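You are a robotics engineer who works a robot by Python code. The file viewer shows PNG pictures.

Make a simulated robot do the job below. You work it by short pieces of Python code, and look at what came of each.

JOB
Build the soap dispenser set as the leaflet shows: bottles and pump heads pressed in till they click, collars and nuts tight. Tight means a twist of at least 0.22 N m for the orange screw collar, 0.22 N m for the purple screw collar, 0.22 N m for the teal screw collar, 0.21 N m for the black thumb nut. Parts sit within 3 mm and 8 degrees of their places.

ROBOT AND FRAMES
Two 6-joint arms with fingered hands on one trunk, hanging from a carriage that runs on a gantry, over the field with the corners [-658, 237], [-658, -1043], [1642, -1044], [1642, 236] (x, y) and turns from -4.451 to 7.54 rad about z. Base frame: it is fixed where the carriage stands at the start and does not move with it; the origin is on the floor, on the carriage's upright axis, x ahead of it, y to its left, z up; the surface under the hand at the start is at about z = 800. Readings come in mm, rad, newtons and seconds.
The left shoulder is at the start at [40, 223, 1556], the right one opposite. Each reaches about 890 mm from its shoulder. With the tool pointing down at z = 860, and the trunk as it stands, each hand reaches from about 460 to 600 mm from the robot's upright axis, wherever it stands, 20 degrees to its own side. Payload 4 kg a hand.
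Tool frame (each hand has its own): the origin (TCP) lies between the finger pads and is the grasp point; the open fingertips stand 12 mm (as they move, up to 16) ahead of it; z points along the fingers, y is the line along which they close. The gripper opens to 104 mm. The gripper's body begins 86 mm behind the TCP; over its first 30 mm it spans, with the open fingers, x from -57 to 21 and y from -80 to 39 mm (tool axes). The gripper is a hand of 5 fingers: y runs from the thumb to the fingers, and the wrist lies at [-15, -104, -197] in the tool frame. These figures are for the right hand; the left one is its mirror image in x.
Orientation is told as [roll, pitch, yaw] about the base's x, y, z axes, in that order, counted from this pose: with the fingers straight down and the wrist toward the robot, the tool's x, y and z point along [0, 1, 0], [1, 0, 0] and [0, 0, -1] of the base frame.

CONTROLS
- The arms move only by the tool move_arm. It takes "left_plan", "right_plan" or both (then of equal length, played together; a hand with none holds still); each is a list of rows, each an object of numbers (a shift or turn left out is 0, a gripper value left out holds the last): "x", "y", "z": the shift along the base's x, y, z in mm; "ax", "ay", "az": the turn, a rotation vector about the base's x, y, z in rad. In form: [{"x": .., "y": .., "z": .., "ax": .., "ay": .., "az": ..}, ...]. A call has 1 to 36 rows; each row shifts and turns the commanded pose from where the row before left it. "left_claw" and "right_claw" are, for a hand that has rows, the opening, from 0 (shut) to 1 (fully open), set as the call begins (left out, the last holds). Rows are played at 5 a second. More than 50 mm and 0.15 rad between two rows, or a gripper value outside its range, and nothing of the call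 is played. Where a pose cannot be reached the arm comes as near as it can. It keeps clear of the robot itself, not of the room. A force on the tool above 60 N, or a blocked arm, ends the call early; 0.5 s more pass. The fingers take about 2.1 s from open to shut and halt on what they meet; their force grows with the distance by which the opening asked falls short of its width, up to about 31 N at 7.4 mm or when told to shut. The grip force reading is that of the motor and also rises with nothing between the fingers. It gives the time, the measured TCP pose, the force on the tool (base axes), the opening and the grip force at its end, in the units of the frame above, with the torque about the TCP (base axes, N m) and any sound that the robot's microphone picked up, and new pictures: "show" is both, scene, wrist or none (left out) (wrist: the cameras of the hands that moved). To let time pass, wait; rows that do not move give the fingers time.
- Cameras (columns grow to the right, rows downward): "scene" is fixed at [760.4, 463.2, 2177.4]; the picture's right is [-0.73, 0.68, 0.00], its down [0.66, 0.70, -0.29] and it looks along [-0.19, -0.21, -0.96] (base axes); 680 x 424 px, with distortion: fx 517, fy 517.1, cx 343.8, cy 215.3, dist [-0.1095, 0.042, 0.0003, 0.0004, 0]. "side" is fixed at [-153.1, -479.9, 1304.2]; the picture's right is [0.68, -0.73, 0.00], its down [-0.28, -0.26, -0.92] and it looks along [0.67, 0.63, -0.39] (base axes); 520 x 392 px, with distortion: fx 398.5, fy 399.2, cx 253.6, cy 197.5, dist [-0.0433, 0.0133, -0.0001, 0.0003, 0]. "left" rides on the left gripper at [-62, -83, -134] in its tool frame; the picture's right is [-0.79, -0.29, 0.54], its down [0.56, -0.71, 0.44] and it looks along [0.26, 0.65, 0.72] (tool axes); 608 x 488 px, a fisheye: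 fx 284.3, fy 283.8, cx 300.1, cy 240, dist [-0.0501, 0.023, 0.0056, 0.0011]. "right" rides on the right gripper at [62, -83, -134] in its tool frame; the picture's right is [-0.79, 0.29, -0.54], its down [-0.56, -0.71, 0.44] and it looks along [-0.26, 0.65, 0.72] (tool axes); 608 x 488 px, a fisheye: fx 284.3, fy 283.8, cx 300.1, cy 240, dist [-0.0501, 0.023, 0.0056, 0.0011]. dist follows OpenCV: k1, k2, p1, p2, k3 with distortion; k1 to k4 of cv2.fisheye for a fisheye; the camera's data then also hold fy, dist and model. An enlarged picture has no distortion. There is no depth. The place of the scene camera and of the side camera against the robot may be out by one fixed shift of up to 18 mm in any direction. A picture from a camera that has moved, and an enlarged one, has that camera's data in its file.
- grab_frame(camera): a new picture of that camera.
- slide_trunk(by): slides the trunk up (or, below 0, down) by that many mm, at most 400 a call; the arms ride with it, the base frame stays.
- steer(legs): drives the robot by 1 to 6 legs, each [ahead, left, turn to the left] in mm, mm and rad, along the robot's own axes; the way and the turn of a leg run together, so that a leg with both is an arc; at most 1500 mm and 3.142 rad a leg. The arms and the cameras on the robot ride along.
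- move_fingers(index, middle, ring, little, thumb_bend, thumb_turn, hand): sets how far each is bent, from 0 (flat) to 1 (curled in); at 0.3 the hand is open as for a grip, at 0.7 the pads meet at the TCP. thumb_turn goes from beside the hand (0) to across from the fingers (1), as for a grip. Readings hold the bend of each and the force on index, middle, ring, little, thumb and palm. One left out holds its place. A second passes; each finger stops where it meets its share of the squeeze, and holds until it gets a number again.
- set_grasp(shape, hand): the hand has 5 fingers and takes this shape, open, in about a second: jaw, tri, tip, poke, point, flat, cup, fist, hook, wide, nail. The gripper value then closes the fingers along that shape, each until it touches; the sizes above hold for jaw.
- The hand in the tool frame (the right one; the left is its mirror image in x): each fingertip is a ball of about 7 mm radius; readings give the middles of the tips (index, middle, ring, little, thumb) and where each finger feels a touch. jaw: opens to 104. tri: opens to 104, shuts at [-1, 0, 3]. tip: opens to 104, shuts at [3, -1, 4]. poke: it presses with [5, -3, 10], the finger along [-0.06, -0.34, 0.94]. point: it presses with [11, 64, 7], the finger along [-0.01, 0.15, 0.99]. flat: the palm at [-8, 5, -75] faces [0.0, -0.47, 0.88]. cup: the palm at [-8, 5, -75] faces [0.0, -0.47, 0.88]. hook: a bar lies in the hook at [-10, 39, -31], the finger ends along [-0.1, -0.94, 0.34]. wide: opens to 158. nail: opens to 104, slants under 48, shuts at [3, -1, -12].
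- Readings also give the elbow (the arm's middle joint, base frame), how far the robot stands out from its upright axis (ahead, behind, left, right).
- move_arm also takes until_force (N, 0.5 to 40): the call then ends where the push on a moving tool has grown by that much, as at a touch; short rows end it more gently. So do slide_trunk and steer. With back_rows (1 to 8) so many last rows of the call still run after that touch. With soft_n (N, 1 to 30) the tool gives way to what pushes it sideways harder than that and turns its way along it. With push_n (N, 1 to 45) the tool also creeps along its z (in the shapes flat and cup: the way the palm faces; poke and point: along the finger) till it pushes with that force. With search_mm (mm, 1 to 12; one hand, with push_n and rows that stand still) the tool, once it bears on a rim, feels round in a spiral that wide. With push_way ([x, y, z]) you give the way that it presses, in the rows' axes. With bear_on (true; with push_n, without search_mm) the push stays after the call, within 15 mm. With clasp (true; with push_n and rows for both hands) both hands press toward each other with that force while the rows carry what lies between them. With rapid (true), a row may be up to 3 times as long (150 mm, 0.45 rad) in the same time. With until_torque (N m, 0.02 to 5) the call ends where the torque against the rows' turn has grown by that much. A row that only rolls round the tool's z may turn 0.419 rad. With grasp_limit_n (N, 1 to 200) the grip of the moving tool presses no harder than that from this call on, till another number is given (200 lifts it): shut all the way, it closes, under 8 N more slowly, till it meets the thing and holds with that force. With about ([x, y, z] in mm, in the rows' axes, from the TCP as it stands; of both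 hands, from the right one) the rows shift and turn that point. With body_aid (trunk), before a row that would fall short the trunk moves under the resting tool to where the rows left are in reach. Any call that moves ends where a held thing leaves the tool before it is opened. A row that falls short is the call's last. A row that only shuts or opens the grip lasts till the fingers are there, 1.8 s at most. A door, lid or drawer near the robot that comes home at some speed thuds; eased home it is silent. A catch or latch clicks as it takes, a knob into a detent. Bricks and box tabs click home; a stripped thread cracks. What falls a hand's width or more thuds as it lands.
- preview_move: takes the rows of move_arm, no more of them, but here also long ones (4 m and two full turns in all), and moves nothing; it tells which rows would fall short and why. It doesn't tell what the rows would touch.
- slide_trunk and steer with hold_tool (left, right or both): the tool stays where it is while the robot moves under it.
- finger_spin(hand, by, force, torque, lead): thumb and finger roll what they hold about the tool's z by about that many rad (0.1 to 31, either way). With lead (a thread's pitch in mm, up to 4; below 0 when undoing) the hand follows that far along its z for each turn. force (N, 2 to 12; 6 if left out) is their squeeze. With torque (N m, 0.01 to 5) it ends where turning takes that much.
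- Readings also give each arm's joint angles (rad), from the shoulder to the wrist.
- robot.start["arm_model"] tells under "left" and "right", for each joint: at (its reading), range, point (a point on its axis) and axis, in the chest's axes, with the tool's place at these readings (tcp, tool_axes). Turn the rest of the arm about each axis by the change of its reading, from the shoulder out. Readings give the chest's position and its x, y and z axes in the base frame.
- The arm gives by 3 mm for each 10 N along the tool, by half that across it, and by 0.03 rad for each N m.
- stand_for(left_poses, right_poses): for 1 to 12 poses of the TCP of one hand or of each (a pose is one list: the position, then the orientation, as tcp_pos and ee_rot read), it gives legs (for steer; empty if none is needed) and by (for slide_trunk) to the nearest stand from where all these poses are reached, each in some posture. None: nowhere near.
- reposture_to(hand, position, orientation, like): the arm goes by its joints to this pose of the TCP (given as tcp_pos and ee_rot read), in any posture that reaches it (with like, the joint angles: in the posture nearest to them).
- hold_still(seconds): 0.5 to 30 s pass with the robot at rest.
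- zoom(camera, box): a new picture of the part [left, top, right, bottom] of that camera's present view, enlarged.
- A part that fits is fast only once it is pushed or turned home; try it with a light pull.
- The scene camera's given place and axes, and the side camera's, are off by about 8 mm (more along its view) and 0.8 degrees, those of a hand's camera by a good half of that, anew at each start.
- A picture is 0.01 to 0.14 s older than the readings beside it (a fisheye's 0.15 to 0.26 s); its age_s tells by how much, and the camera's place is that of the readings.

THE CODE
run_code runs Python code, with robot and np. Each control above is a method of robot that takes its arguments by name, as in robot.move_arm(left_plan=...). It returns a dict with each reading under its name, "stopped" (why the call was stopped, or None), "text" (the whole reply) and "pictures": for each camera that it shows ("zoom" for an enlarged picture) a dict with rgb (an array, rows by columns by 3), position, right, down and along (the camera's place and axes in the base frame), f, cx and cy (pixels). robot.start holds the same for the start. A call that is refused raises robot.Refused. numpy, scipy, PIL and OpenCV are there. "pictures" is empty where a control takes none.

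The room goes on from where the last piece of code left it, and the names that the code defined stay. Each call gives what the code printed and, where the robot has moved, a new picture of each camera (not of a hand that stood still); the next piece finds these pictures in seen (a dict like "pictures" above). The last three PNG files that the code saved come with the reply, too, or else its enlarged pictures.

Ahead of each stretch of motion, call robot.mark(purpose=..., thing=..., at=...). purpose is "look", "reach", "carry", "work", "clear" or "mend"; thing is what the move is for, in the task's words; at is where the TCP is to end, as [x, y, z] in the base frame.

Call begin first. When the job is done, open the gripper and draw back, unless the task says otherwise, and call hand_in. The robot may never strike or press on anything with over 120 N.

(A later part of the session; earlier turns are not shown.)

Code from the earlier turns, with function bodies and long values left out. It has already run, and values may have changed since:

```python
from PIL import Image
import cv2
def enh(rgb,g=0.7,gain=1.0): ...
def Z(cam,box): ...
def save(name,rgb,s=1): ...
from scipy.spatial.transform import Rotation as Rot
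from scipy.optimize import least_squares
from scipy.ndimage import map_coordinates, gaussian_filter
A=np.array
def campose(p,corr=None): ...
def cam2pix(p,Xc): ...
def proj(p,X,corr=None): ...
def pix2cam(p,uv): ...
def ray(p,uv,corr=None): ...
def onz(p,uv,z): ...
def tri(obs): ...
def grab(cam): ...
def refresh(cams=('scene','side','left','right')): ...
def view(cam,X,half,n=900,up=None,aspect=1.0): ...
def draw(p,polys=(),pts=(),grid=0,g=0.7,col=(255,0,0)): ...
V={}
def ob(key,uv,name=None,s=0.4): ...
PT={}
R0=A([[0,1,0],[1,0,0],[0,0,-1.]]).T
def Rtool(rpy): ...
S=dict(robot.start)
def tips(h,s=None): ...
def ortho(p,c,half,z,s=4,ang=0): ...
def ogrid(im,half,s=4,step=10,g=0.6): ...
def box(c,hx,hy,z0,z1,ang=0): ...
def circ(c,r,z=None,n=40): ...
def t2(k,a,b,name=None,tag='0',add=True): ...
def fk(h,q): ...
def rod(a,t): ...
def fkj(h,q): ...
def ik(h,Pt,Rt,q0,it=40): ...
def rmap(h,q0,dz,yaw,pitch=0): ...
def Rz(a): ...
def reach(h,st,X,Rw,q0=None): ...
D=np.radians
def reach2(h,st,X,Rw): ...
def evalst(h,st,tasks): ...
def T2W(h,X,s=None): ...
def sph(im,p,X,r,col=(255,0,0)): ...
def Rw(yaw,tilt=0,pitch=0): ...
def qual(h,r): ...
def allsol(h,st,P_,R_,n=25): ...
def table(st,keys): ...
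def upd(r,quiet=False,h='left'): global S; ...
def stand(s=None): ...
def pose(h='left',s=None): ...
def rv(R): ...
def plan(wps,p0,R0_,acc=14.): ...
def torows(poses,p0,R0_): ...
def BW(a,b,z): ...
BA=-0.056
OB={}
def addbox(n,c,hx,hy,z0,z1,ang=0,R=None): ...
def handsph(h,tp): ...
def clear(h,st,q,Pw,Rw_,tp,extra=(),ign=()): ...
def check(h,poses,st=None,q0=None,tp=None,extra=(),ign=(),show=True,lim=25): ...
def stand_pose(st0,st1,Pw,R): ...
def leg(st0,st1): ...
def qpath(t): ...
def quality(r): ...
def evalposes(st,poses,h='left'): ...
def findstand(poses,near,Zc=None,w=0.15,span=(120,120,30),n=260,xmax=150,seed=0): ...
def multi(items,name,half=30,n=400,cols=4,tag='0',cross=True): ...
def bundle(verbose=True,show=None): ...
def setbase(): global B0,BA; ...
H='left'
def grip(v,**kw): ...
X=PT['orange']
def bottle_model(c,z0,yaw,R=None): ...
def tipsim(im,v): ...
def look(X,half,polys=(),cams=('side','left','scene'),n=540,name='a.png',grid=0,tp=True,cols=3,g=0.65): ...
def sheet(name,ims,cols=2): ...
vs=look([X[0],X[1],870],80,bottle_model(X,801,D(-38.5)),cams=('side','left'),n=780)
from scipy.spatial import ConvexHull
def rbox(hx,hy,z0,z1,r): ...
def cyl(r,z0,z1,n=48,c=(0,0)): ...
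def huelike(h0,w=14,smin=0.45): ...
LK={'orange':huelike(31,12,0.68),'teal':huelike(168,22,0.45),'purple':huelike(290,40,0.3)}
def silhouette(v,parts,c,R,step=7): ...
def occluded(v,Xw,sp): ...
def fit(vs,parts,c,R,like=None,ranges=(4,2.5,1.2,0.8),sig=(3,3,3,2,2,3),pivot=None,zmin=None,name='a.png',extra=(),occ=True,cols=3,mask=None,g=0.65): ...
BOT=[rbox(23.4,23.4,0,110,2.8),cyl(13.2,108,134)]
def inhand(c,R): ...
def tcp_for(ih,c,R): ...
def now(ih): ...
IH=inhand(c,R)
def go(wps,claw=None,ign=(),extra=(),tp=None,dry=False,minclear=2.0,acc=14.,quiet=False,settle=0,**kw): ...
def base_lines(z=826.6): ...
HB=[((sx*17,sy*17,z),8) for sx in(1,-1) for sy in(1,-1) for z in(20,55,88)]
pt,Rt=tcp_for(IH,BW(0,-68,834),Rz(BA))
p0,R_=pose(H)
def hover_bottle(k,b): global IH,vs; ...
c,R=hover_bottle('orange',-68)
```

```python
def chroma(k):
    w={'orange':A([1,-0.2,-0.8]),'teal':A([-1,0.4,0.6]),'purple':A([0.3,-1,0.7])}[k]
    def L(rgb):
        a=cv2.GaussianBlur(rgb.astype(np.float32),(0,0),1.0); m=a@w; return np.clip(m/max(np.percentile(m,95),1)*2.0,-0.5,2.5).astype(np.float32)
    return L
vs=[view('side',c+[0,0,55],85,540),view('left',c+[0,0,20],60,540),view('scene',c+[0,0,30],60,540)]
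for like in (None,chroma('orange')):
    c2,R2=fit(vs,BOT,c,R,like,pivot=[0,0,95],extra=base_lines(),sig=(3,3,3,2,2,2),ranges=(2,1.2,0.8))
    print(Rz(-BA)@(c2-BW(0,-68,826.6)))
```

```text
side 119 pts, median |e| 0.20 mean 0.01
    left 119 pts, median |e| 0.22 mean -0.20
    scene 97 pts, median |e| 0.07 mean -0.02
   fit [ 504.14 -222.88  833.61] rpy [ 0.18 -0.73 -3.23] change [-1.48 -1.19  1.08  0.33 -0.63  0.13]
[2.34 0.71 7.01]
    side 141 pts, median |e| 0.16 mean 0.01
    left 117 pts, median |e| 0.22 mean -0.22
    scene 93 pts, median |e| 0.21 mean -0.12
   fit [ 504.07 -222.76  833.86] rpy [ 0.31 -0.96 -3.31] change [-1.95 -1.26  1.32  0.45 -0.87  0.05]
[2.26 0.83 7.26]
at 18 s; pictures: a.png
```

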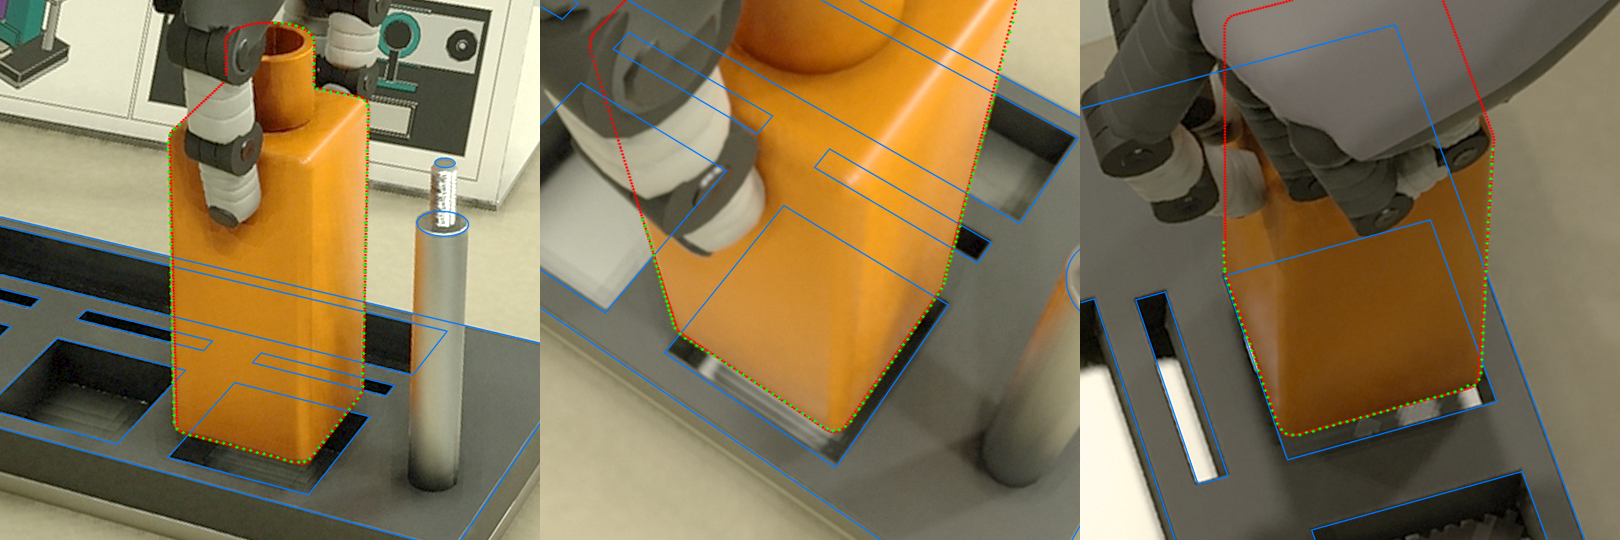

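```python
LK={k:chroma(k) for k in('orange','teal','purple')}
IH=inhand((c+c2*5)/6,R2); print(IH[0])
p1,Rt=tcp_for(IH,BW(0,-68,830.5),Rz(BA)); p2,_=tcp_for(IH,BW(0,-68,806.5),Rz(BA))
go([(p1,Rt,3,1.5),(p2,Rt,5)],ign=('table','base'),until_force=8)
print('bottle bottom at',now(IH)[0]-BW(0,-68,0))
```

```text
[ 1.77  0.98 97.45]
left 7 rows; unreachable [] margins [1.46 0.36 1.1  2.39 0.72 2.14] min|q6| 1.22 max dq 0.01 near: {}
t 19.3 stop: None | tcp [504.7, -223.0, 907.5] rot [-1.3  1.5 -3.8] F [-3.1, 1.2, 6.4] M [0.02, -0.02, 0.08] w 36.2 gf 30.7 [15.0, 14.0, 0.1, 0.0, 32.6, 0.1]
   >> left joints allow a turn about the tool's z of: [2.443, -1.396] / heard: snap
   off target [0.92 0.66 3.55] [-0.33 -0.19  0.01]
bottle bottom at [  1.25   0.1  810.05]
at 19 s; pictures: scene, left, side
```

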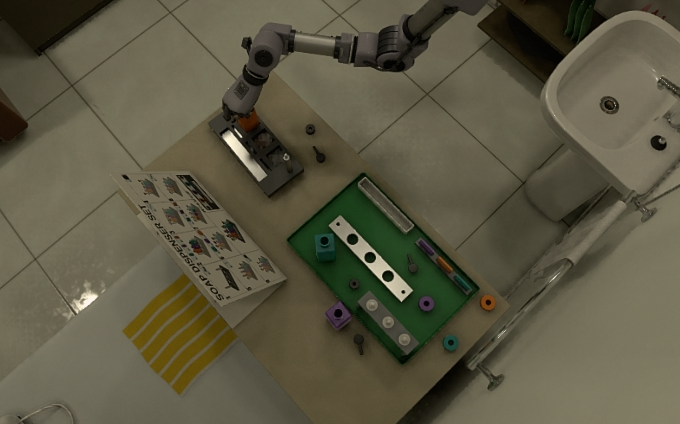

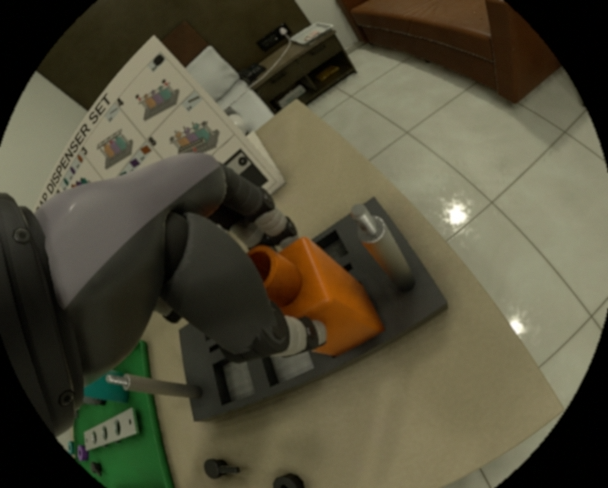

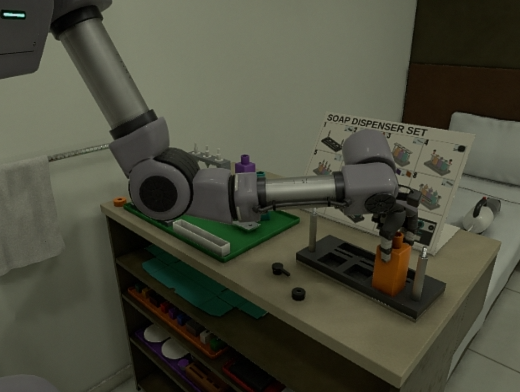

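```python
robot.mark(purpose='work',thing='orange bottle',at=[504,-223,910])
upd(robot.move_arm(left_plan=[dict(x=-0.3,z=1.7),dict(x=-0.3,z=1.7),{},{}]))
def seated(k,b):
    refresh(('side','left','scene')); c=BW(0,b,808.6)
    vs=[view('side',c+[0,0,75],75,540),view('left',c+[0,0,70],60,540),view('scene',c+[0,0,60],70,540)]
    c,R=fit(vs,BOT,c,Rz(BA),LK[k],pivot=[0,0,95],extra=base_lines(),sig=(3,3,3,2,2,2),zmin=845,ranges=(3,1.5,0.8))
    print('seat',Rz(-BA)@(c-BW(0,b,0)),'neck',c+R@[0,0,134]); return c,R
c,R=seated('orange',-68)
```

```text
t 20.4 stop: None | tcp [504.5, -222.7, 907.8] rot [-1.3  1.5 -3.8] F [-0.7, -2.7, 0.3] M [0.01, -0.08, 0.02] w 36.0 gf 31.2 [16.0, 15.1, 0.1, 0.0, 31.0, 0.1]
   >> left joints allow a turn about the tool's z of: [2.443, -1.396]
    side 71 pts, median |e| 0.08 mean -0.07
    left 58 pts, median |e| 0.15 mean 0.04
    scene 22 pts, median |e| 0.05 mean -0.03
   fit [ 501.23 -223.21  811.33] rpy [ 0.16  0.03 -6.17] change [-0.52 -0.03  2.72  0.16  0.02 -2.92]
seat [ -0.56   0.21 811.33] neck [ 501.26 -223.6   945.32]
at 20 s; pictures: scene, side, a.png
```

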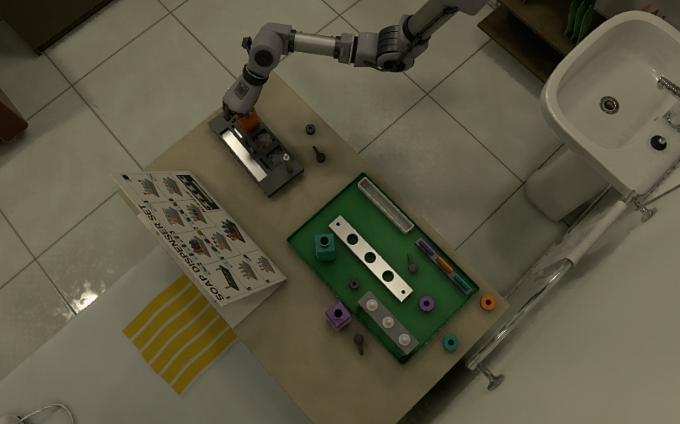

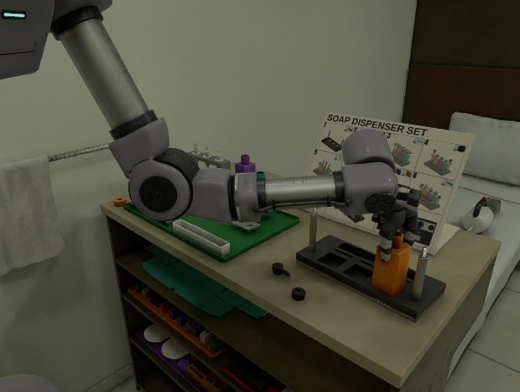

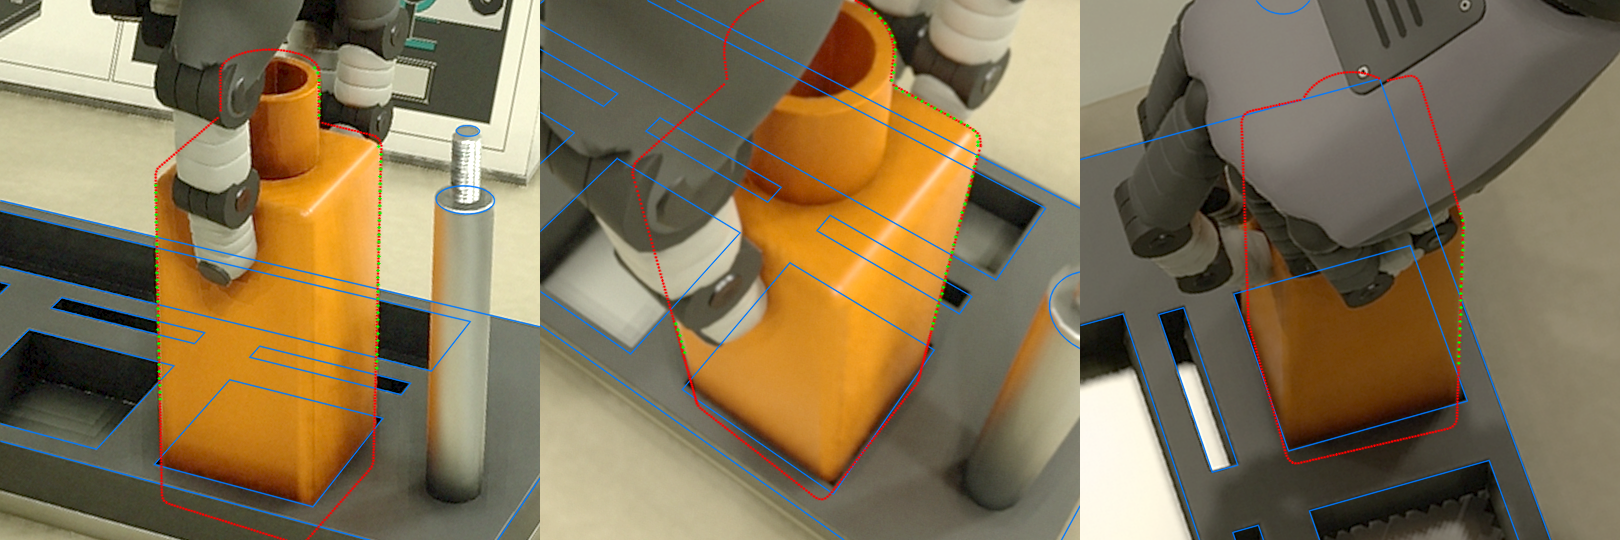

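```python
upd(robot.move_arm(left_plan=[dict(y=-0.3,z=1.5),dict(y=-0.3,z=1.5),{},{}]))
def seated(k,b,cams=('side','left','scene')):
    refresh(cams); c=BW(0,b,808.8)
    vs=[view(cm,c+[0,0,85],65,540) for cm in cams]
    c,R=fit(vs,BOT,c,Rz(BA),LK[k],pivot=[0,0,95],extra=base_lines(),sig=(2,2,2,0.5,0.5,0.5),zmin=845,ranges=(2,1.2,0.8),occ=False)
    print('seat',Rz(-BA)@(c-BW(0,b,0)),'neck',c+R@[0,0,134]); return c,R
c,R=seated('orange',-68)
```

```text
t 21.3 stop: None | tcp [503.4, -224.2, 906.8] rot [-1.2  1.5 -4. ] F [1.5, -1.3, -4.9] M [0.01, -0.14, -0.04] w 35.8 gf 31.2 [16.0, 14.9, 0.0, 0.0, 29.4, 0.1]
   >> left joints allow a turn about the tool's z of: [2.443, -1.396]
    side 106 pts, median |e| 0.11 mean 0.00
    left 46 pts, median |e| 0.36 mean -0.22
    scene 24 pts, median |e| 0.01 mean 0.00
   fit [ 501.   -223.53  809.65] rpy [ 0.06  0.02 -6.74] change [-0.74 -0.18  0.85  0.07  0.02 -3.5 ]
seat [ -0.76  -0.11 809.65] neck [ 501.04 -223.69  943.65]
at 21 s; pictures: scene, side, a.png
```

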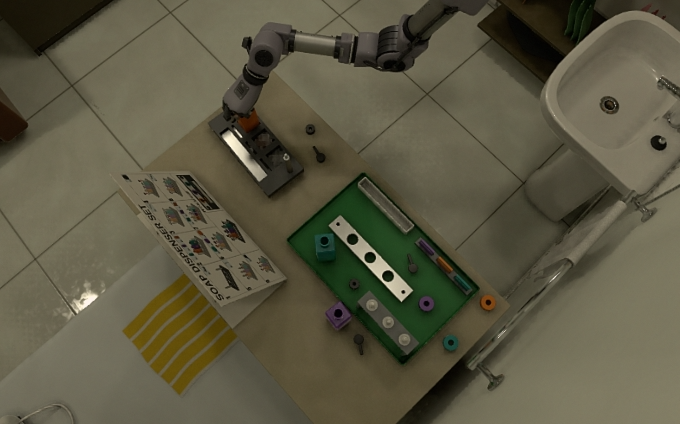

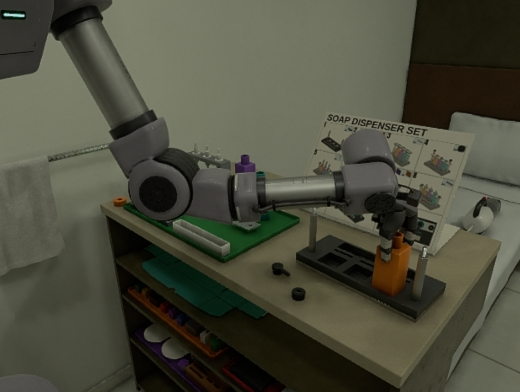

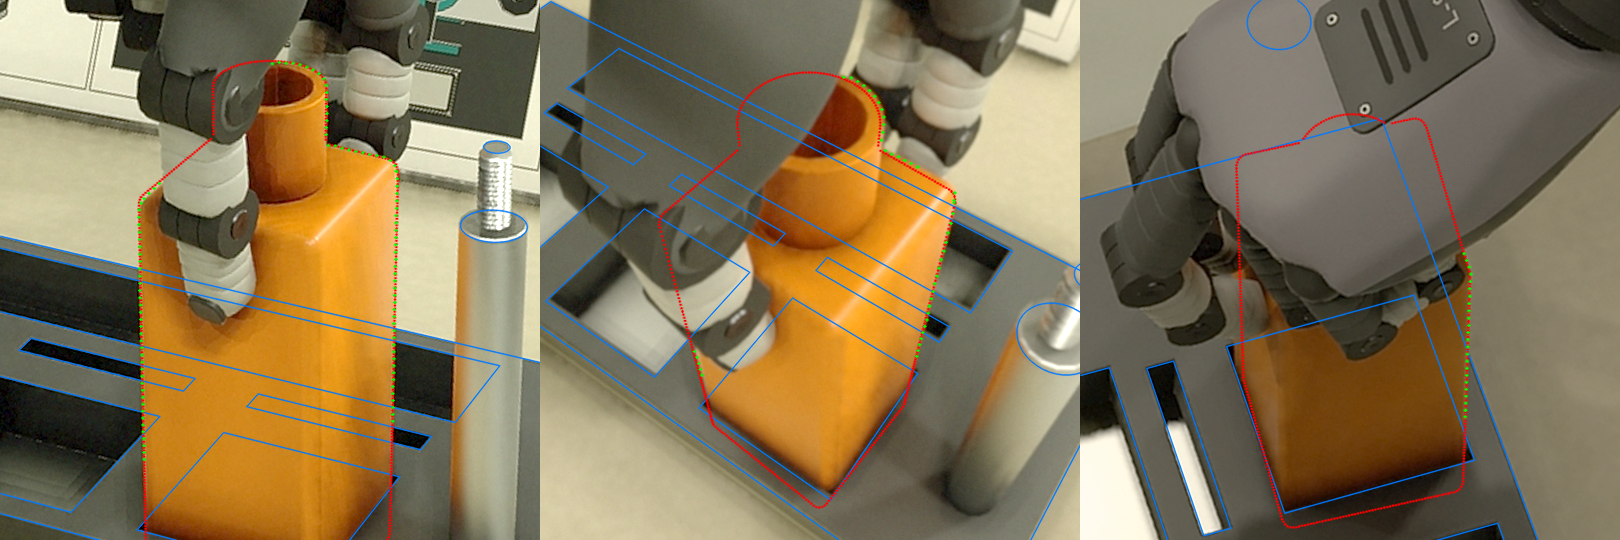

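```python
addbox('orange',BW(0,-68,0),23.5,23.5,808,919,BA); addbox('orangeN',BW(0,-68,0),13,13,808,943,BA)
def arc(st0,lg,t):
    th=lg[2]*t; v=A(lg[:2])*t
    d=v if abs(th)<1e-6 else A([[np.sin(th),-(1-np.cos(th))],[1-np.cos(th),np.sin(th)]])/th@v
    c=A(st0[:2])+Rz(st0[2])[:2,:2]@d; return (c[0],c[1],st0[2]+th,st0[3])
def sweep(st0,st1,q,Pw,R,tp=None,extra=(),ign=(),lim=40):
    lg=leg(st0,st1); worst={}; mc=99
    for t in np.linspace(0,1,25):
        st=arc(st0,lg,t)
        for h,qq,pp,tpp,ex in ((H,q,stand_pose(st0,st,Pw,R),tp if tp is not None else S[H+'_fingertips'],extra),('right',A(S['right_joint angles']),stand_pose(stand(),st,*pose('right')),S['right_fingertips'],())):
            for n,(d,w) in clear(h,st,qq,pp[0],pp[1],tpp,ex,ign).items():
                mc=min(mc,d)
                if d<lim and (n not in worst or d<worst[n][0]): worst[n]=(round(float(d),1),h[0]+':'+w,round(float(t),2))
    print('sweep',np.round(lg,2),'near:',worst); return mc
def drive(st1,extra=(),ign=(),minclear=8):
    mc=sweep(stand(),st1,A(S[H+'_joint angles']),*pose(H),extra=extra,ign=ign); assert mc>minclear
    r=upd(robot.steer(legs=[leg(stand(),st1)])); s=stand(); print('   stand',np.round([s[0],s[1],np.degrees(s[2]),s[3]],1)); return r
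def opentips(w,base=None):
    tp=A(base if base is not None else S[H+'_fingertips'],float).copy()
    for i in range(5):
        if tp[i,2]>-20: tp[i,1]=(w/2+7.5)*(1 if i<4 else -1)
    return tp
X=PT['purple']
SF=findstand([(A([X[0],X[1],898]),Rw(-5)),(A([X[0],X[1],980]),Rw(-5)),(A([660,320,1060.]),Rw(10))],(-40,-20,D(-25),1400),w=0.12,n=150)
tg=(A([680,345,1000.]),Rw(0)); pe,Re=stand_pose(SF,stand(),*tg); print(pe,np.degrees(Rot.from_matrix(Re@R0.T).as_euler('xyz')))
p0,R_=pose(H); tp=opentips(62)
ps=go([(p0+[0,0,70],R_,25,30),(pe,Re,40)],tp=tp,dry=True); q,_=check(H,ps,tp=tp,show=False)
sweep(stand(),SF,q,pe,Re,tp=tp)
check(H,plan([([X[0],X[1],950],Rw(-5),25,25),([X[0],X[1],898],Rw(-5),18)],*tg),st=SF,q0=q,tp=tp)
```

```text
stand [ -29.    4.  -20. 1400.] [0.47 0.57 0.58]
[674.42 -54.98 999.9 ] [  0.     0.   -28.88]
left 11 rows; unreachable [] margins [1.44 0.36 0.92 2.39 0.6  2.17] min|q6| 1.14 max dq 0.15 near: {'orange': (5.2, 'hand27', 0), 'orangeN': (15.3, 'hand21', 0)}
sweep [59.65 59.47  0.5 ] near: {}
left 7 rows; unreachable [] margins [1.46 0.97 1.05 2.33 0.89 2.75] min|q6| 0.87 max dq 0.07 near: {'purpleN': (8.7, 'hand20', 6), 'rack': (3.0, 'hand28', 5), 'purple': (7.0, 'hand27', 6)}
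at 21 s; pictures: none, as the robot has not moved
```

```python
def go(wps,claw=None,ign=(),extra=(),tp=None,dry=False,minclear=2.0,acc=14.,quiet=False,settle=0,pre=0,**kw):
    p0,R_=pose(H); poses=plan(wps,p0,R_,acc); rows=[{}]*pre+torows(poses,p0,R_)+[{}]*settle
    st=stand(); qe,bad=check(H,poses,tp=tp,extra=extra,ign=ign)
    if dry: return poses
    assert not bad and len(rows)<=36,'not reachable or too long'
    mc=min([99]+[d for i,(Pw,R) in enumerate(poses) for n,(d,w) in clear(H,st,qe,Pw,R,tp if tp is not None else S[H+'_fingertips'],extra,ign).items() if w not in('fore','upper')])
    assert mc>minclear,'clearance %.1f'%mc
    pv=robot.preview_move(left_plan=rows)['text']; assert 'every row is in reach' in pv,pv
    if claw is not None: kw['left_claw']=claw
    r=upd(robot.move_arm(left_plan=rows,**kw),quiet)
    print('   off target',pose(H)[0]-poses[-1][0],np.degrees(rv(pose(H)[1]@poses[-1][1].T)))
    return r
def mk(purpose,thing,at): robot.mark(purpose=purpose,thing=thing,at=[round(float(v),1) for v in at])
mk('clear','orange bottle',p0)
grip(0.6)
mk('reach','purple bottle',[X[0],X[1],898])
go([(p0+[0,0,70],R_,25,30),(pe,Re,40)])
drive(SF)
c,R=seated('orange',-68,cams=('side','scene'))
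```

```text
t 23.4 stop: None | tcp [503.4, -224.2, 906.8] rot [-1.2  1.5 -4. ] F [0.3, 0.2, -0.6] M [0.01, 0.01, 0.01] w 62.7 gf 0.1 [0.1, 0.0, 0.0, 0.0, 0.1, 0.0]
   >> left joints allow a turn about the tool's z of: [2.443, -1.396]
   tips [[-9.3, 38.6, 4.6], [10.2, 38.7, 3.9], [26.1, -7.8, -55.7], [41.8, -10.2, -62.4], [-0.1, -39.5, 3.0]]
left 11 rows; unreachable [] margins [1.44 0.36 0.92 2.39 0.6  2.17] min|q6| 1.14 max dq 0.15 near: {'orange': (6.2, 'hand27', 0), 'orangeN': (14.2, 'hand20', 0)}
t 26.0 stop: None | tcp [675.3, -53.3, 1003.1] rot [  0.    0.3 -28.4] F [0.1, -0.1, -0.2] M [0.0, 0.01, 0.03] w 62.7 gf 0.1 [0.0, 0.0, 0.1, 0.0, 0.0, 0.0]
   >> left joints allow a turn about the tool's z of: [1.222, -1.92]
   off target [0.88 1.68 3.2 ] [0.16 0.3  0.52]
sweep [59.62 59.34  0.5 ] near: {}
t 28.0 stop: None | tcp [679.5, 344.4, 1002.3] rot [0.1 0.2 0.7] F [-0.3, 0.3, 0.7] M [0.01, 0.03, 0.01] w 62.7 gf 0.1 [0.0, 0.1, 0.0, 0.0, 0.0, 0.1]
   stand [ -28.4    3.5  -19.8 1400.1]
    side 131 pts, median |e| 0.13 mean -0.12
    scene 92 pts, median |e| 0.12 mean -0.11
   fit [ 501.6  -223.31  809.22] rpy [ 0.13 -0.03 -5.11] change [-0.23 -0.06  0.42  0.13 -0.03 -1.86]
seat [ -0.18   0.14 809.22] neck [ 501.51 -223.6   943.22]
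at 28 s; pictures: scene, right, left, side, a.png
```

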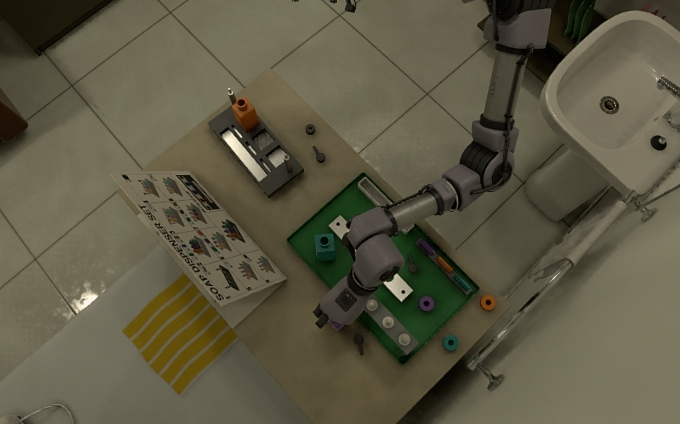

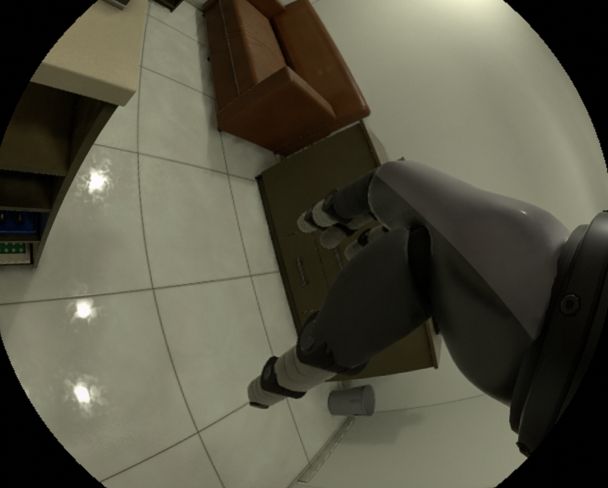

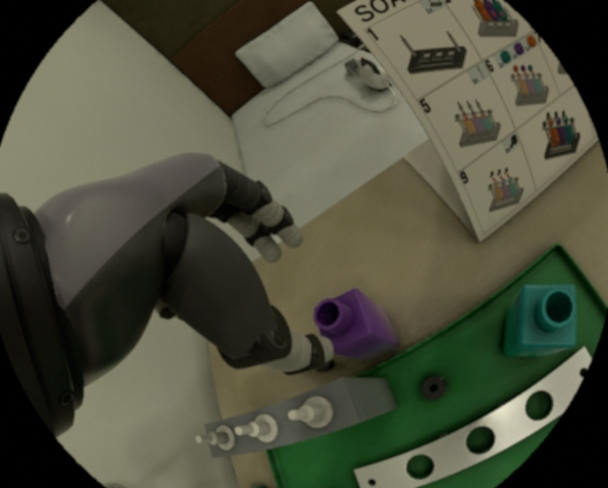

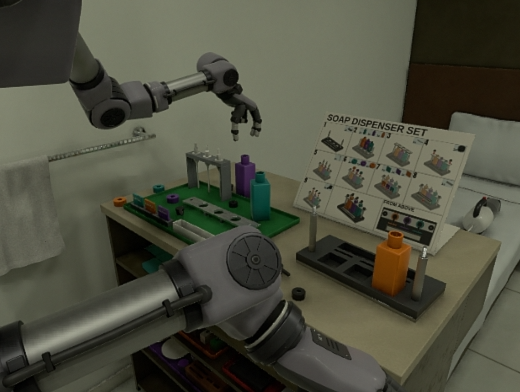

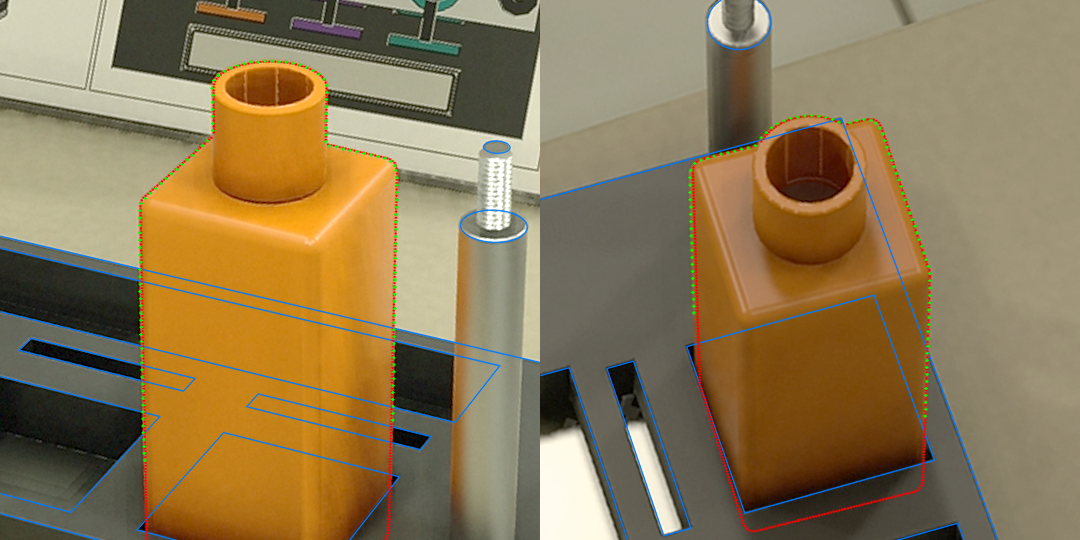

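```python
X=PT['purple']; tg=A([X[0]+1.0,X[1]-1.5,898]); Rg=Rw(-5)
go([(tg+[0,0,55],Rg,25,25),(tg,Rg,16)],ign=('purple',),minclear=1.5)
refresh(('side','left'))
vs=look([X[0]-20,X[1],905],60,bottle_model(X,801,D(-5)),cams=('side','left'),n=700)
```

```text
left 7 rows; unreachable [] margins [1.46 0.96 1.04 2.33 0.88 2.74] min|q6| 0.87 max dq 0.09 near: {'purpleN': (4.9, 'hand20', 6), 'rack': (4.2, 'hand28', 5)}
t 29.8 stop: None | tcp [688.0, 353.0, 899.0] rot [-0.2 -0.1 -4.9] F [0.1, 0.3, 1.0] M [0.01, 0.0, -0.01] w 62.7 gf 0.1 [0.0, 0.1, 0.0, 0.0, 0.0, 0.0]
   >> left joints allow a turn about the tool's z of: [0.698, -1.571]
   off target [ 0.65 -0.24  1.  ] [-0.18 -0.1   0.13]
at 30 s; pictures: scene, left, side, a.png
```

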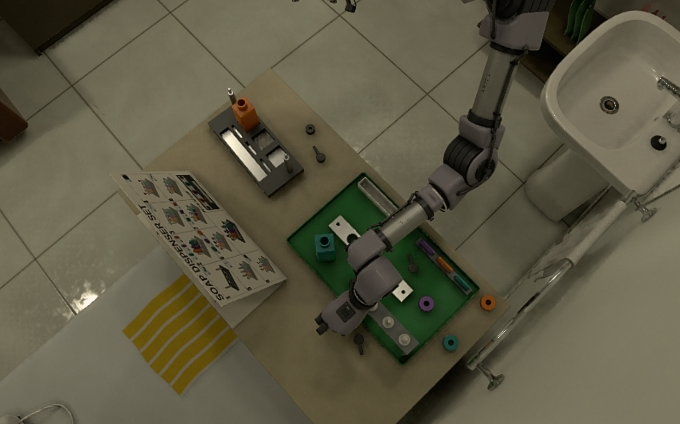

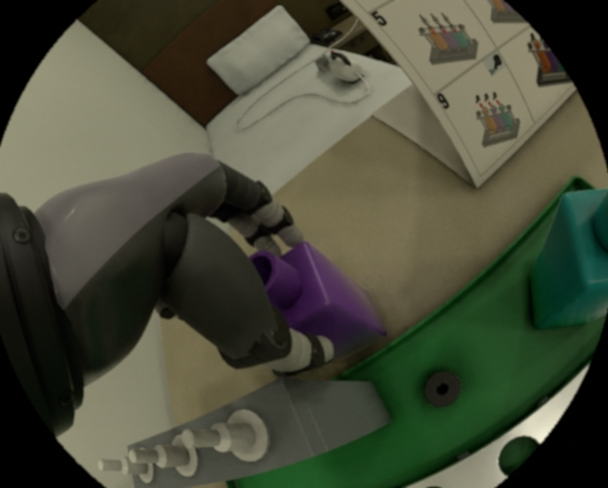

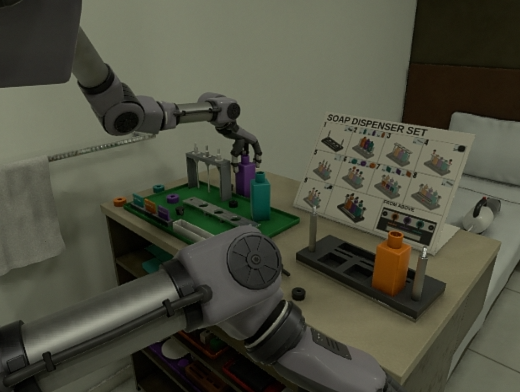

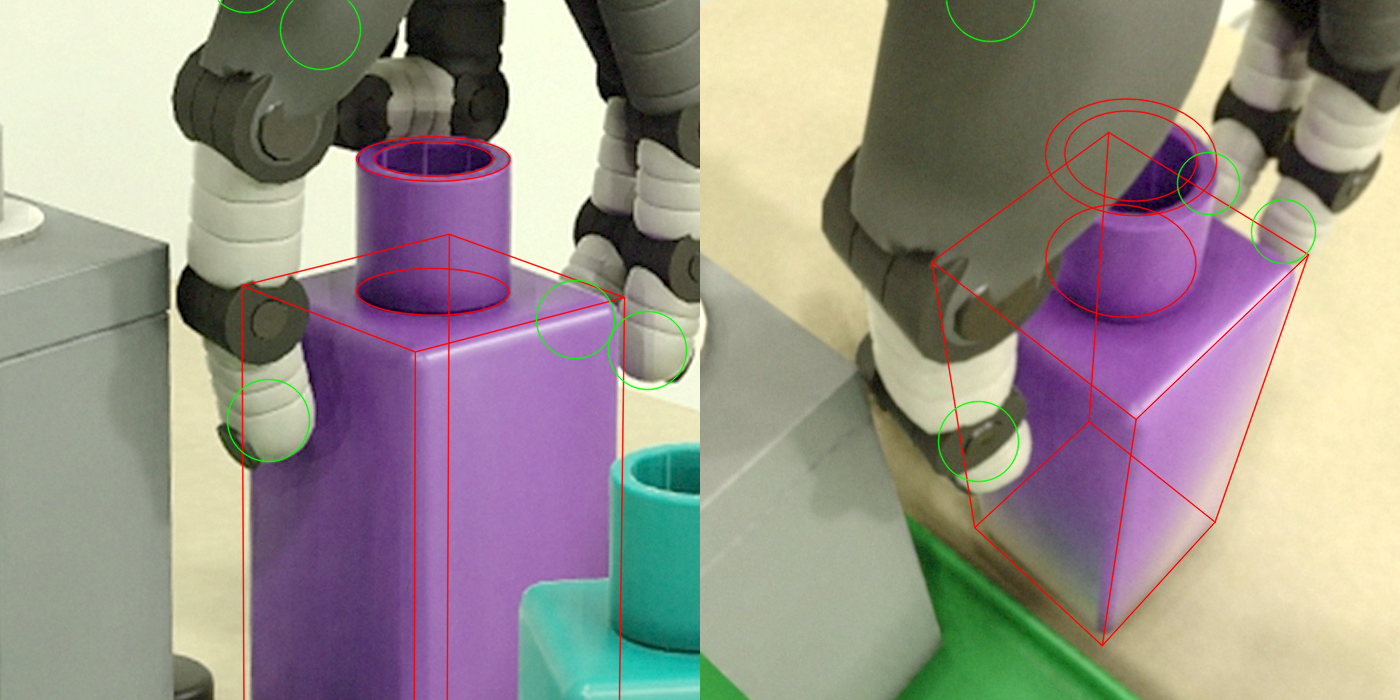

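```python
grip(0.0)
del OB['purple'],OB['purpleN']
tp=A(S['left_fingertips']); yc=((tp[0,1]+tp[1,1])/2+tp[4,1])/2
ih=inhand(A([X[0],X[1],801.]),Rz(D(-5))); print(ih[0],yc)
IH=(A([ih[0][0],0.8,ih[0][2]]),IH[1])
SB=(-100,-10,D(-50),1400)
pt,Rt=tcp_for(IH,BW(0,0,834),Rz(BA))
tg=(pt+[35,10,120],Rw(-12)); pe,Re=stand_pose(SB,stand(),*tg); print(pe,np.degrees(Rot.from_matrix(Re@R0.T).as_euler('xyz')))
p0,R_=pose(H)
mk('carry','purple bottle',pt-[0,0,25])
wps=[(p0+[0,-5,135],R_,30,45),(pe,Re,40)]
ps=go(wps,extra=HB,ign=('table',),dry=True); q,_=check(H,ps,show=False)
sweep(stand(),SB,q,pe,Re,extra=HB)
check(H,plan([(pt+[0,0,60],Rt,30,25),(pt,Rt,14)],*tg),st=SB,q0=q,extra=HB)
```

```text
t 31.1 stop: None | tcp [687.9, 353.0, 898.9] rot [-0.2 -0.1 -4.9] F [0.5, 0.2, 0.4] M [0.01, 0.01, 0.01] w 41.3 gf 30.8 [4.4, 4.9, 0.0, 0.0, 9.2, 0.1]
   >> left joints allow a turn about the tool's z of: [0.698, -1.571]
   tips [[-8.7, 27.7, 3.9], [10.3, 27.1, 3.3], [26.8, -7.2, -56.3], [42.2, -9.6, -63.1], [-0.1, -30.7, 2.6]]
[ 1.9  -1.88 97.89] -1.6500000000000004
[ 595.68  209.23 1051.99] [ 0.    0.   18.18]
left 11 rows; unreachable [] margins [1.41 0.66 0.64 2.31 0.38 2.38] min|q6| 0.90 max dq 0.16 near: {'gtray': (14.8, 'held', 0), 'rim2': (5.8, 'held', 0), 'rack': (10.0, 'hand28', 0), 'tealN': (13.8, 'held', 8)}
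sweep [-51.67 -52.71  -0.53] near: {'tealN': (17.4, 'l:held', 0.08), 'postL': (37.2, 'l:held', 0.79)}
left 8 rows; unreachable [] margins [1.29 0.5  0.65 2.53 0.4  2.19] min|q6| 1.36 max dq 0.07 near: {'orange': (17.6, 'held', 4), 'base': (8.6, 'held', 7)}
at 31 s; pictures: scene, left, side
```

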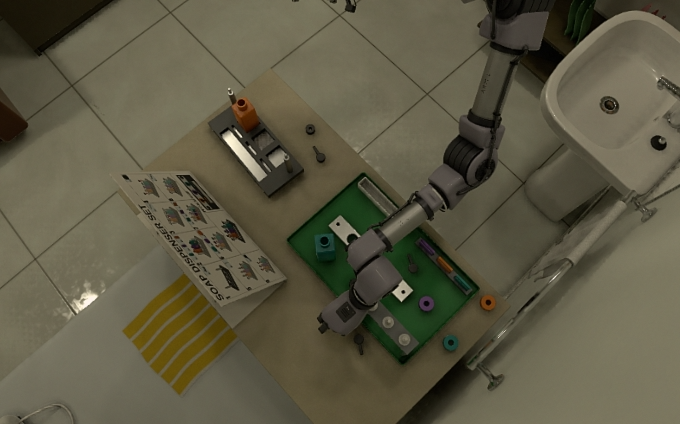

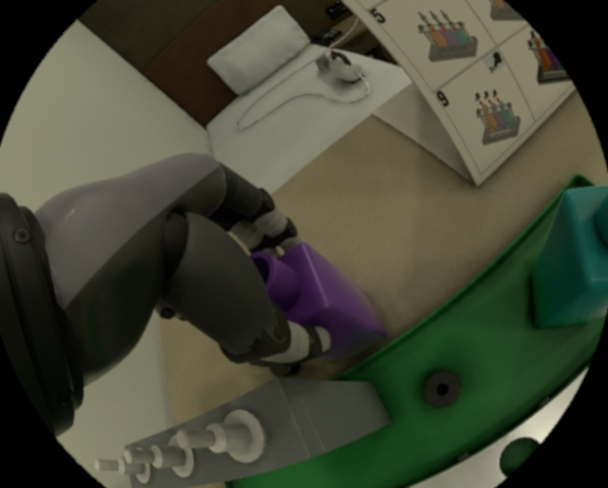

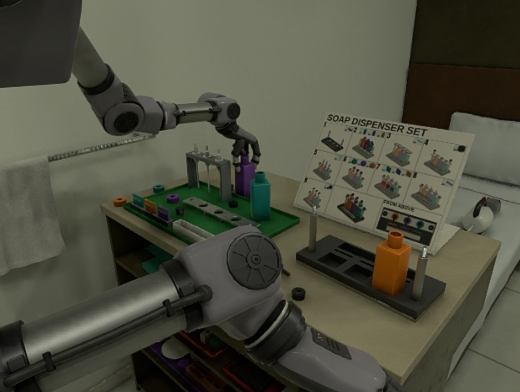

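```python
go(wps,extra=HB,ign=('table',),pre=1)
drive(SB,extra=HB)
go([(pt+[0,0,60],Rt,30,25),(pt,Rt,14)],extra=HB,settle=2)
def hover_bottle(k,b,cams=('side','left','scene')):
    global IH,vs
    refresh(('side','left','scene')); c,R=now(IH)
    vs=[view(cm,c+[0,0,{'side':55,'left':20,'scene':30}[cm]],{'side':85}.get(cm,60),540) for cm in cams]
    c,R=fit(vs,BOT,c,R,LK[k],pivot=[0,0,95],extra=base_lines(),sig=(3,3,2,2,2,1.5),ranges=(5,3,1.5,0.8))
    IH=inhand(c,R); print('bottom centre off the pocket (a,b,z):',Rz(-BA)@(c-BW(0,b,826.6)),'rpy off',np.degrees(Rot.from_matrix(Rz(-BA)@R).as_euler('xyz')),'in hand',IH[0])
    return c,R
c,R=hover_bottle('purple',0)
```

```text
left 11 rows; unreachable [] margins [1.41 0.66 0.64 2.31 0.38 2.38] min|q6| 0.90 max dq 0.16 near: {'gtray': (14.8, 'held', 0), 'rim2': (5.8, 'held', 0), 'rack': (10.0, 'hand28', 0), 'tealN': (13.8, 'held', 8)}
t 34.0 stop: None | tcp [596.1, 208.6, 1052.7] rot [-0.1 -0.1 18.3] F [0.5, -0.6, 0.3] M [-0.02, 0.0, -0.01] w 35.4 gf 30.8 [15.6, 15.7, 0.0, 0.0, 31.2, 0.0]
   >> left joints allow a turn about the tool's z of: [2.269, -1.047]
   off target [ 0.42 -0.63  0.71] [-0.04 -0.07  0.15]
sweep [-51.69 -52.85  -0.53] near: {'tealN': (18.1, 'l:held', 0.08), 'postL': (37.7, 'l:held', 0.75)}
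t 36.2 stop: None | tcp [541.5, -146.4, 1052.0] rot [ -0.1  -0.1 -12. ] F [0.2, -0.9, -0.4] M [0.0, -0.02, 0.0] w 34.6 gf 31.4 [14.6, 16.1, 0.0, 0.0, 30.6, 0.0]
   stand [-102.1  -11.4  -50.  1401. ]
left 8 rows; unreachable [] margins [1.29 0.51 0.65 2.53 0.4  2.18] min|q6| 1.36 max dq 0.07 near: {'orange': (17.6, 'held', 4), 'base': (8.6, 'held', 7)}
t 38.2 stop: None | tcp [506.6, -157.3, 932.5] rot [-0.9  1.8 -4. ] F [0.5, 0.5, -0.5] M [-0.01, 0.01, 0.01] w 34.6 gf 30.8 [14.5, 16.0, 0.0, 0.0, 30.5, 0.0]
   >> left joints allow a turn about the tool's z of: [2.793, -1.396]
   off target [-1.21 -1.41  0.61] [ 0.09  0.01 -0.17]
    side 131 pts, median |e| 0.22 mean 0.03
    left 56 pts, median |e| 0.70 mean -0.21
    scene 88 pts, median |e| 0.15 mean -0.02
   fit [ 503.3  -156.51  834.44] rpy [-1.48  1.   -4.76] change [ 0.74  2.76 -0.21 -1.49  1.09 -1.33]
bottom centre off the pocket (a,b,z): [-2.26 -1.07  7.84] rpy off [-1.48  1.   -1.52] in hand [ 2.13 -0.31 98.09]
at 38 s; pictures: scene, right, left, side, a.png
```

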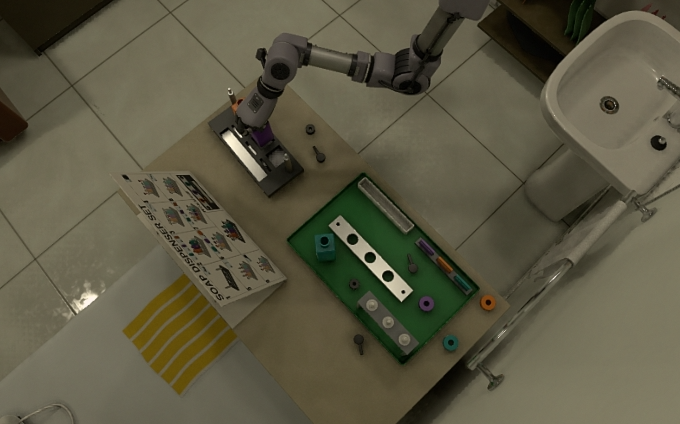

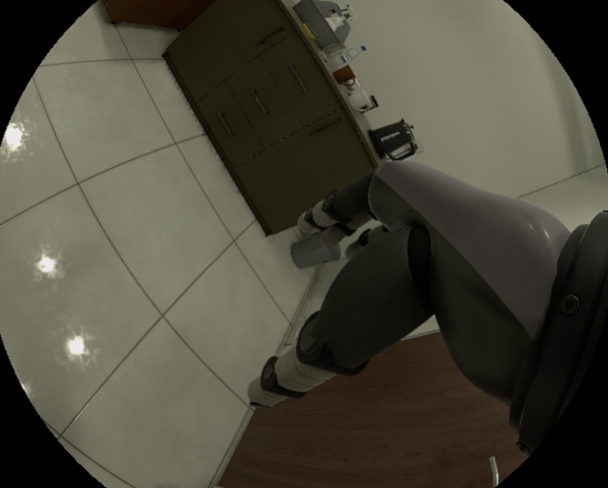

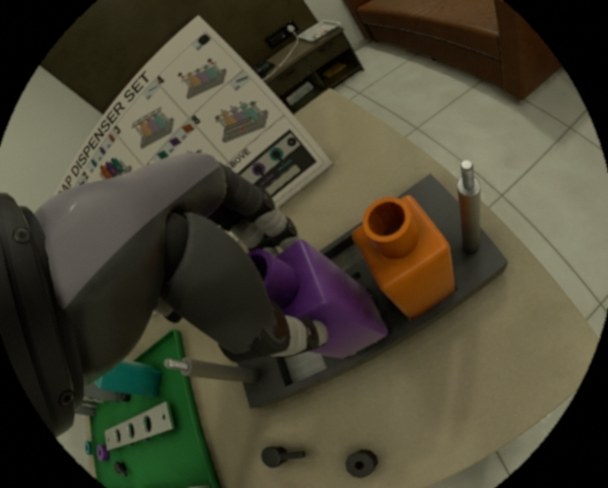

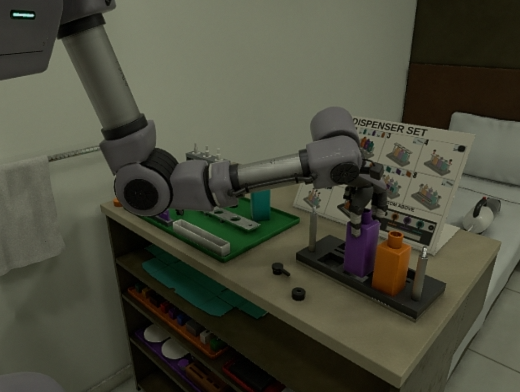

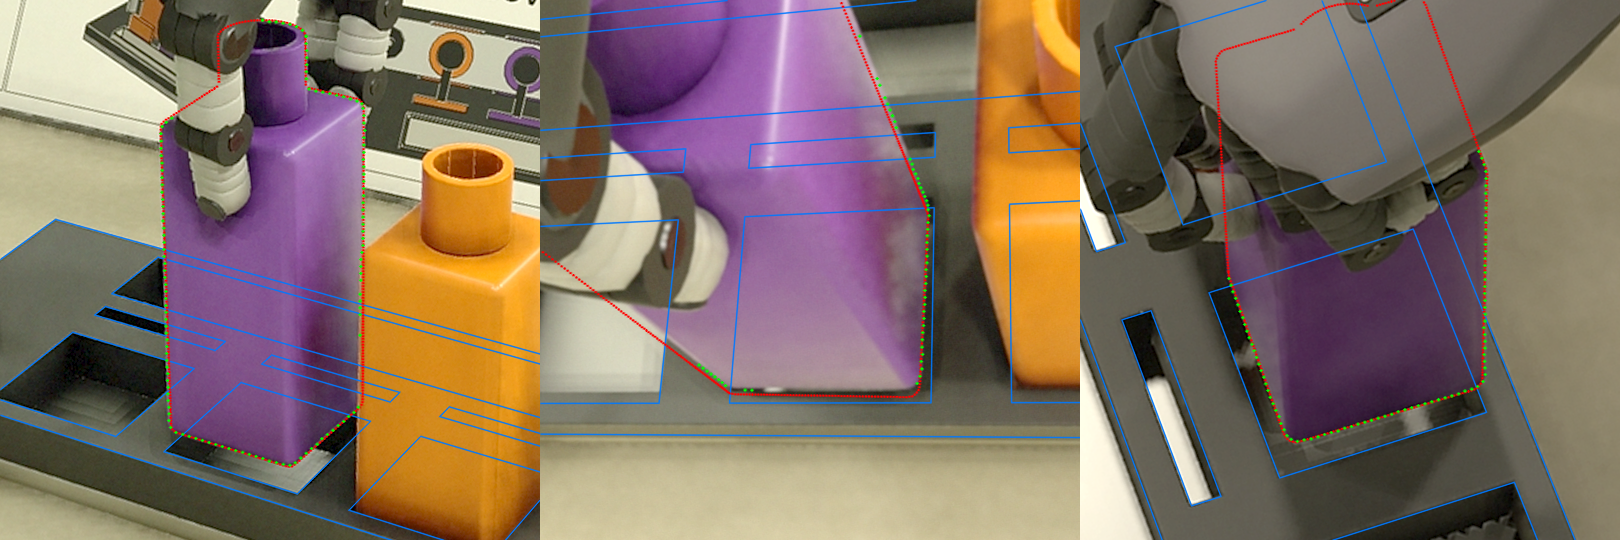

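```python
c,R=hover_bottle('purple',0,cams=('side','scene'))
c,R=fit(vs,BOT,c,R,None,pivot=[0,0,95],extra=base_lines(),sig=(3,3,2,2,2,1.5),ranges=(1.5,0.8),name=None); print(Rz(-BA)@(c-BW(0,0,826.6)))
```

```text
side 144 pts, median |e| 0.16 mean 0.01
    scene 90 pts, median |e| 0.20 mean 0.10
   fit [ 503.37 -155.7   834.19] rpy [-1.09  1.14 -4.38] change [ 0.25  0.16 -0.24  0.4   0.11  0.38]
bottom centre off the pocket (a,b,z): [-2.24 -0.26  7.59] rpy off [-1.09  1.14 -1.13] in hand [ 2.95 -0.28 98.33]
    side 132 pts, median |e| 0.31 mean -0.08
    scene 88 pts, median |e| 0.13 mean 0.05
   fit [ 503.28 -156.45  834.17] rpy [-1.5   1.09 -4.23] change [-0.13 -0.06 -0.04 -0.42 -0.02  0.16]
[-2.29 -1.01  7.57]
at 38 s; pictures: a.png
```

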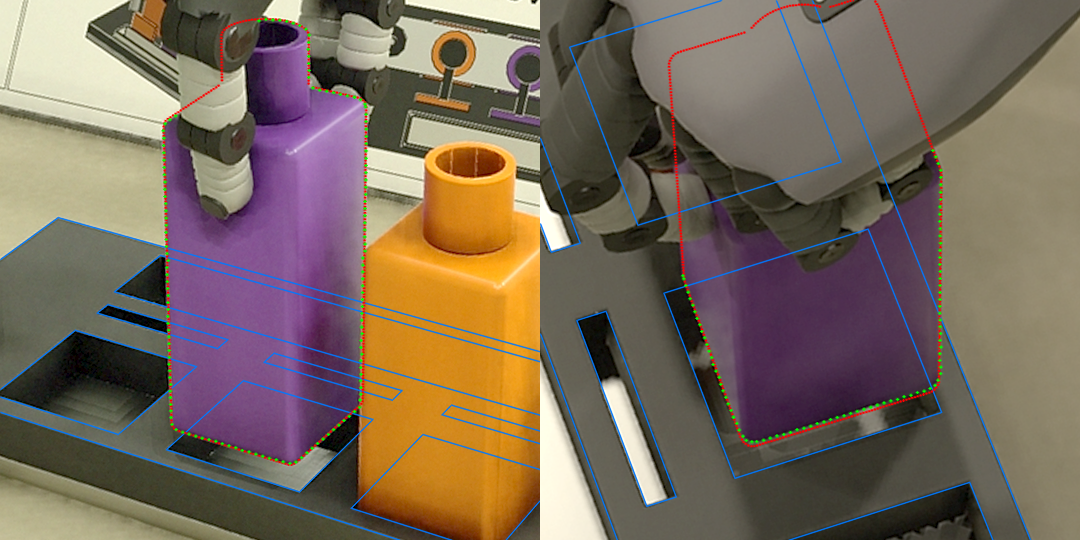

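```python
IH=inhand(c+[0,0.2,0],Rz(D(0.4))@R)
def press_bottle(b):
    p1,Rt=tcp_for(IH,BW(0,b,830.5),Rz(BA)); p2,_=tcp_for(IH,BW(0,b,806.0),Rz(BA))
    r=go([(p1,Rt,3,1.5),(p2,Rt,5)],ign=('table','base'),until_force=12,minclear=-3)
    print('bottle bottom at',now(IH)[0]-BW(0,b,0)); return r
r=press_bottle(0)
if 'snap' in r['text']:
    mk('work','purple bottle',pose()[0])
    dz=(S['left_force'][2]+4.5)*0.55
    upd(robot.move_arm(left_plan=[dict(z=dz/3)]*3+[{},{}]))
c,R=seated('purple',0,cams=('side','scene'))
```

```text
left 9 rows; unreachable [] margins [1.29 0.48 0.87 2.46 0.65 2.15] min|q6| 1.27 max dq 0.01 near: {}
t 40.4 stop: None | tcp [508.2, -158.5, 907.7] rot [ 0.4  0.5 -2.9] F [-2.3, 1.7, 5.2] M [0.02, 0.01, 0.05] w 34.4 gf 31.4 [14.2, 15.9, 0.1, 0.1, 32.9, 0.0]
   >> left joints allow a turn about the tool's z of: [3.142, -2.269] / heard: snap
   off target [1.27 0.54 3.37] [-0.2  -0.22  0.43]
bottle bottom at [  1.62   0.2  809.36]
t 41.5 stop: None | tcp [506.7, -158.9, 907.7] rot [ 0.4  0.6 -2.9] F [1.9, -0.7, -7.6] M [-0.02, -0.1, 0.02] w 34.5 gf 31.0 [15.2, 16.5, 0.1, 0.1, 29.8, 0.0]
   >> left joints allow a turn about the tool's z of: [3.142, -2.269]
    side 102 pts, median |e| 0.13 mean 0.00
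    scene 24 pts, median |e| 0.08 mean 0.03
   fit [ 507.22 -153.11  808.41] rpy [ 1.01 -0.48 -1.11] change [ 0.77  0.8  -0.41  0.99 -0.52  2.14]
seat [  1.46   2.54 808.41] neck [ 506.05 -155.45  942.38]
at 42 s; pictures: scene, left, side, a.png
```

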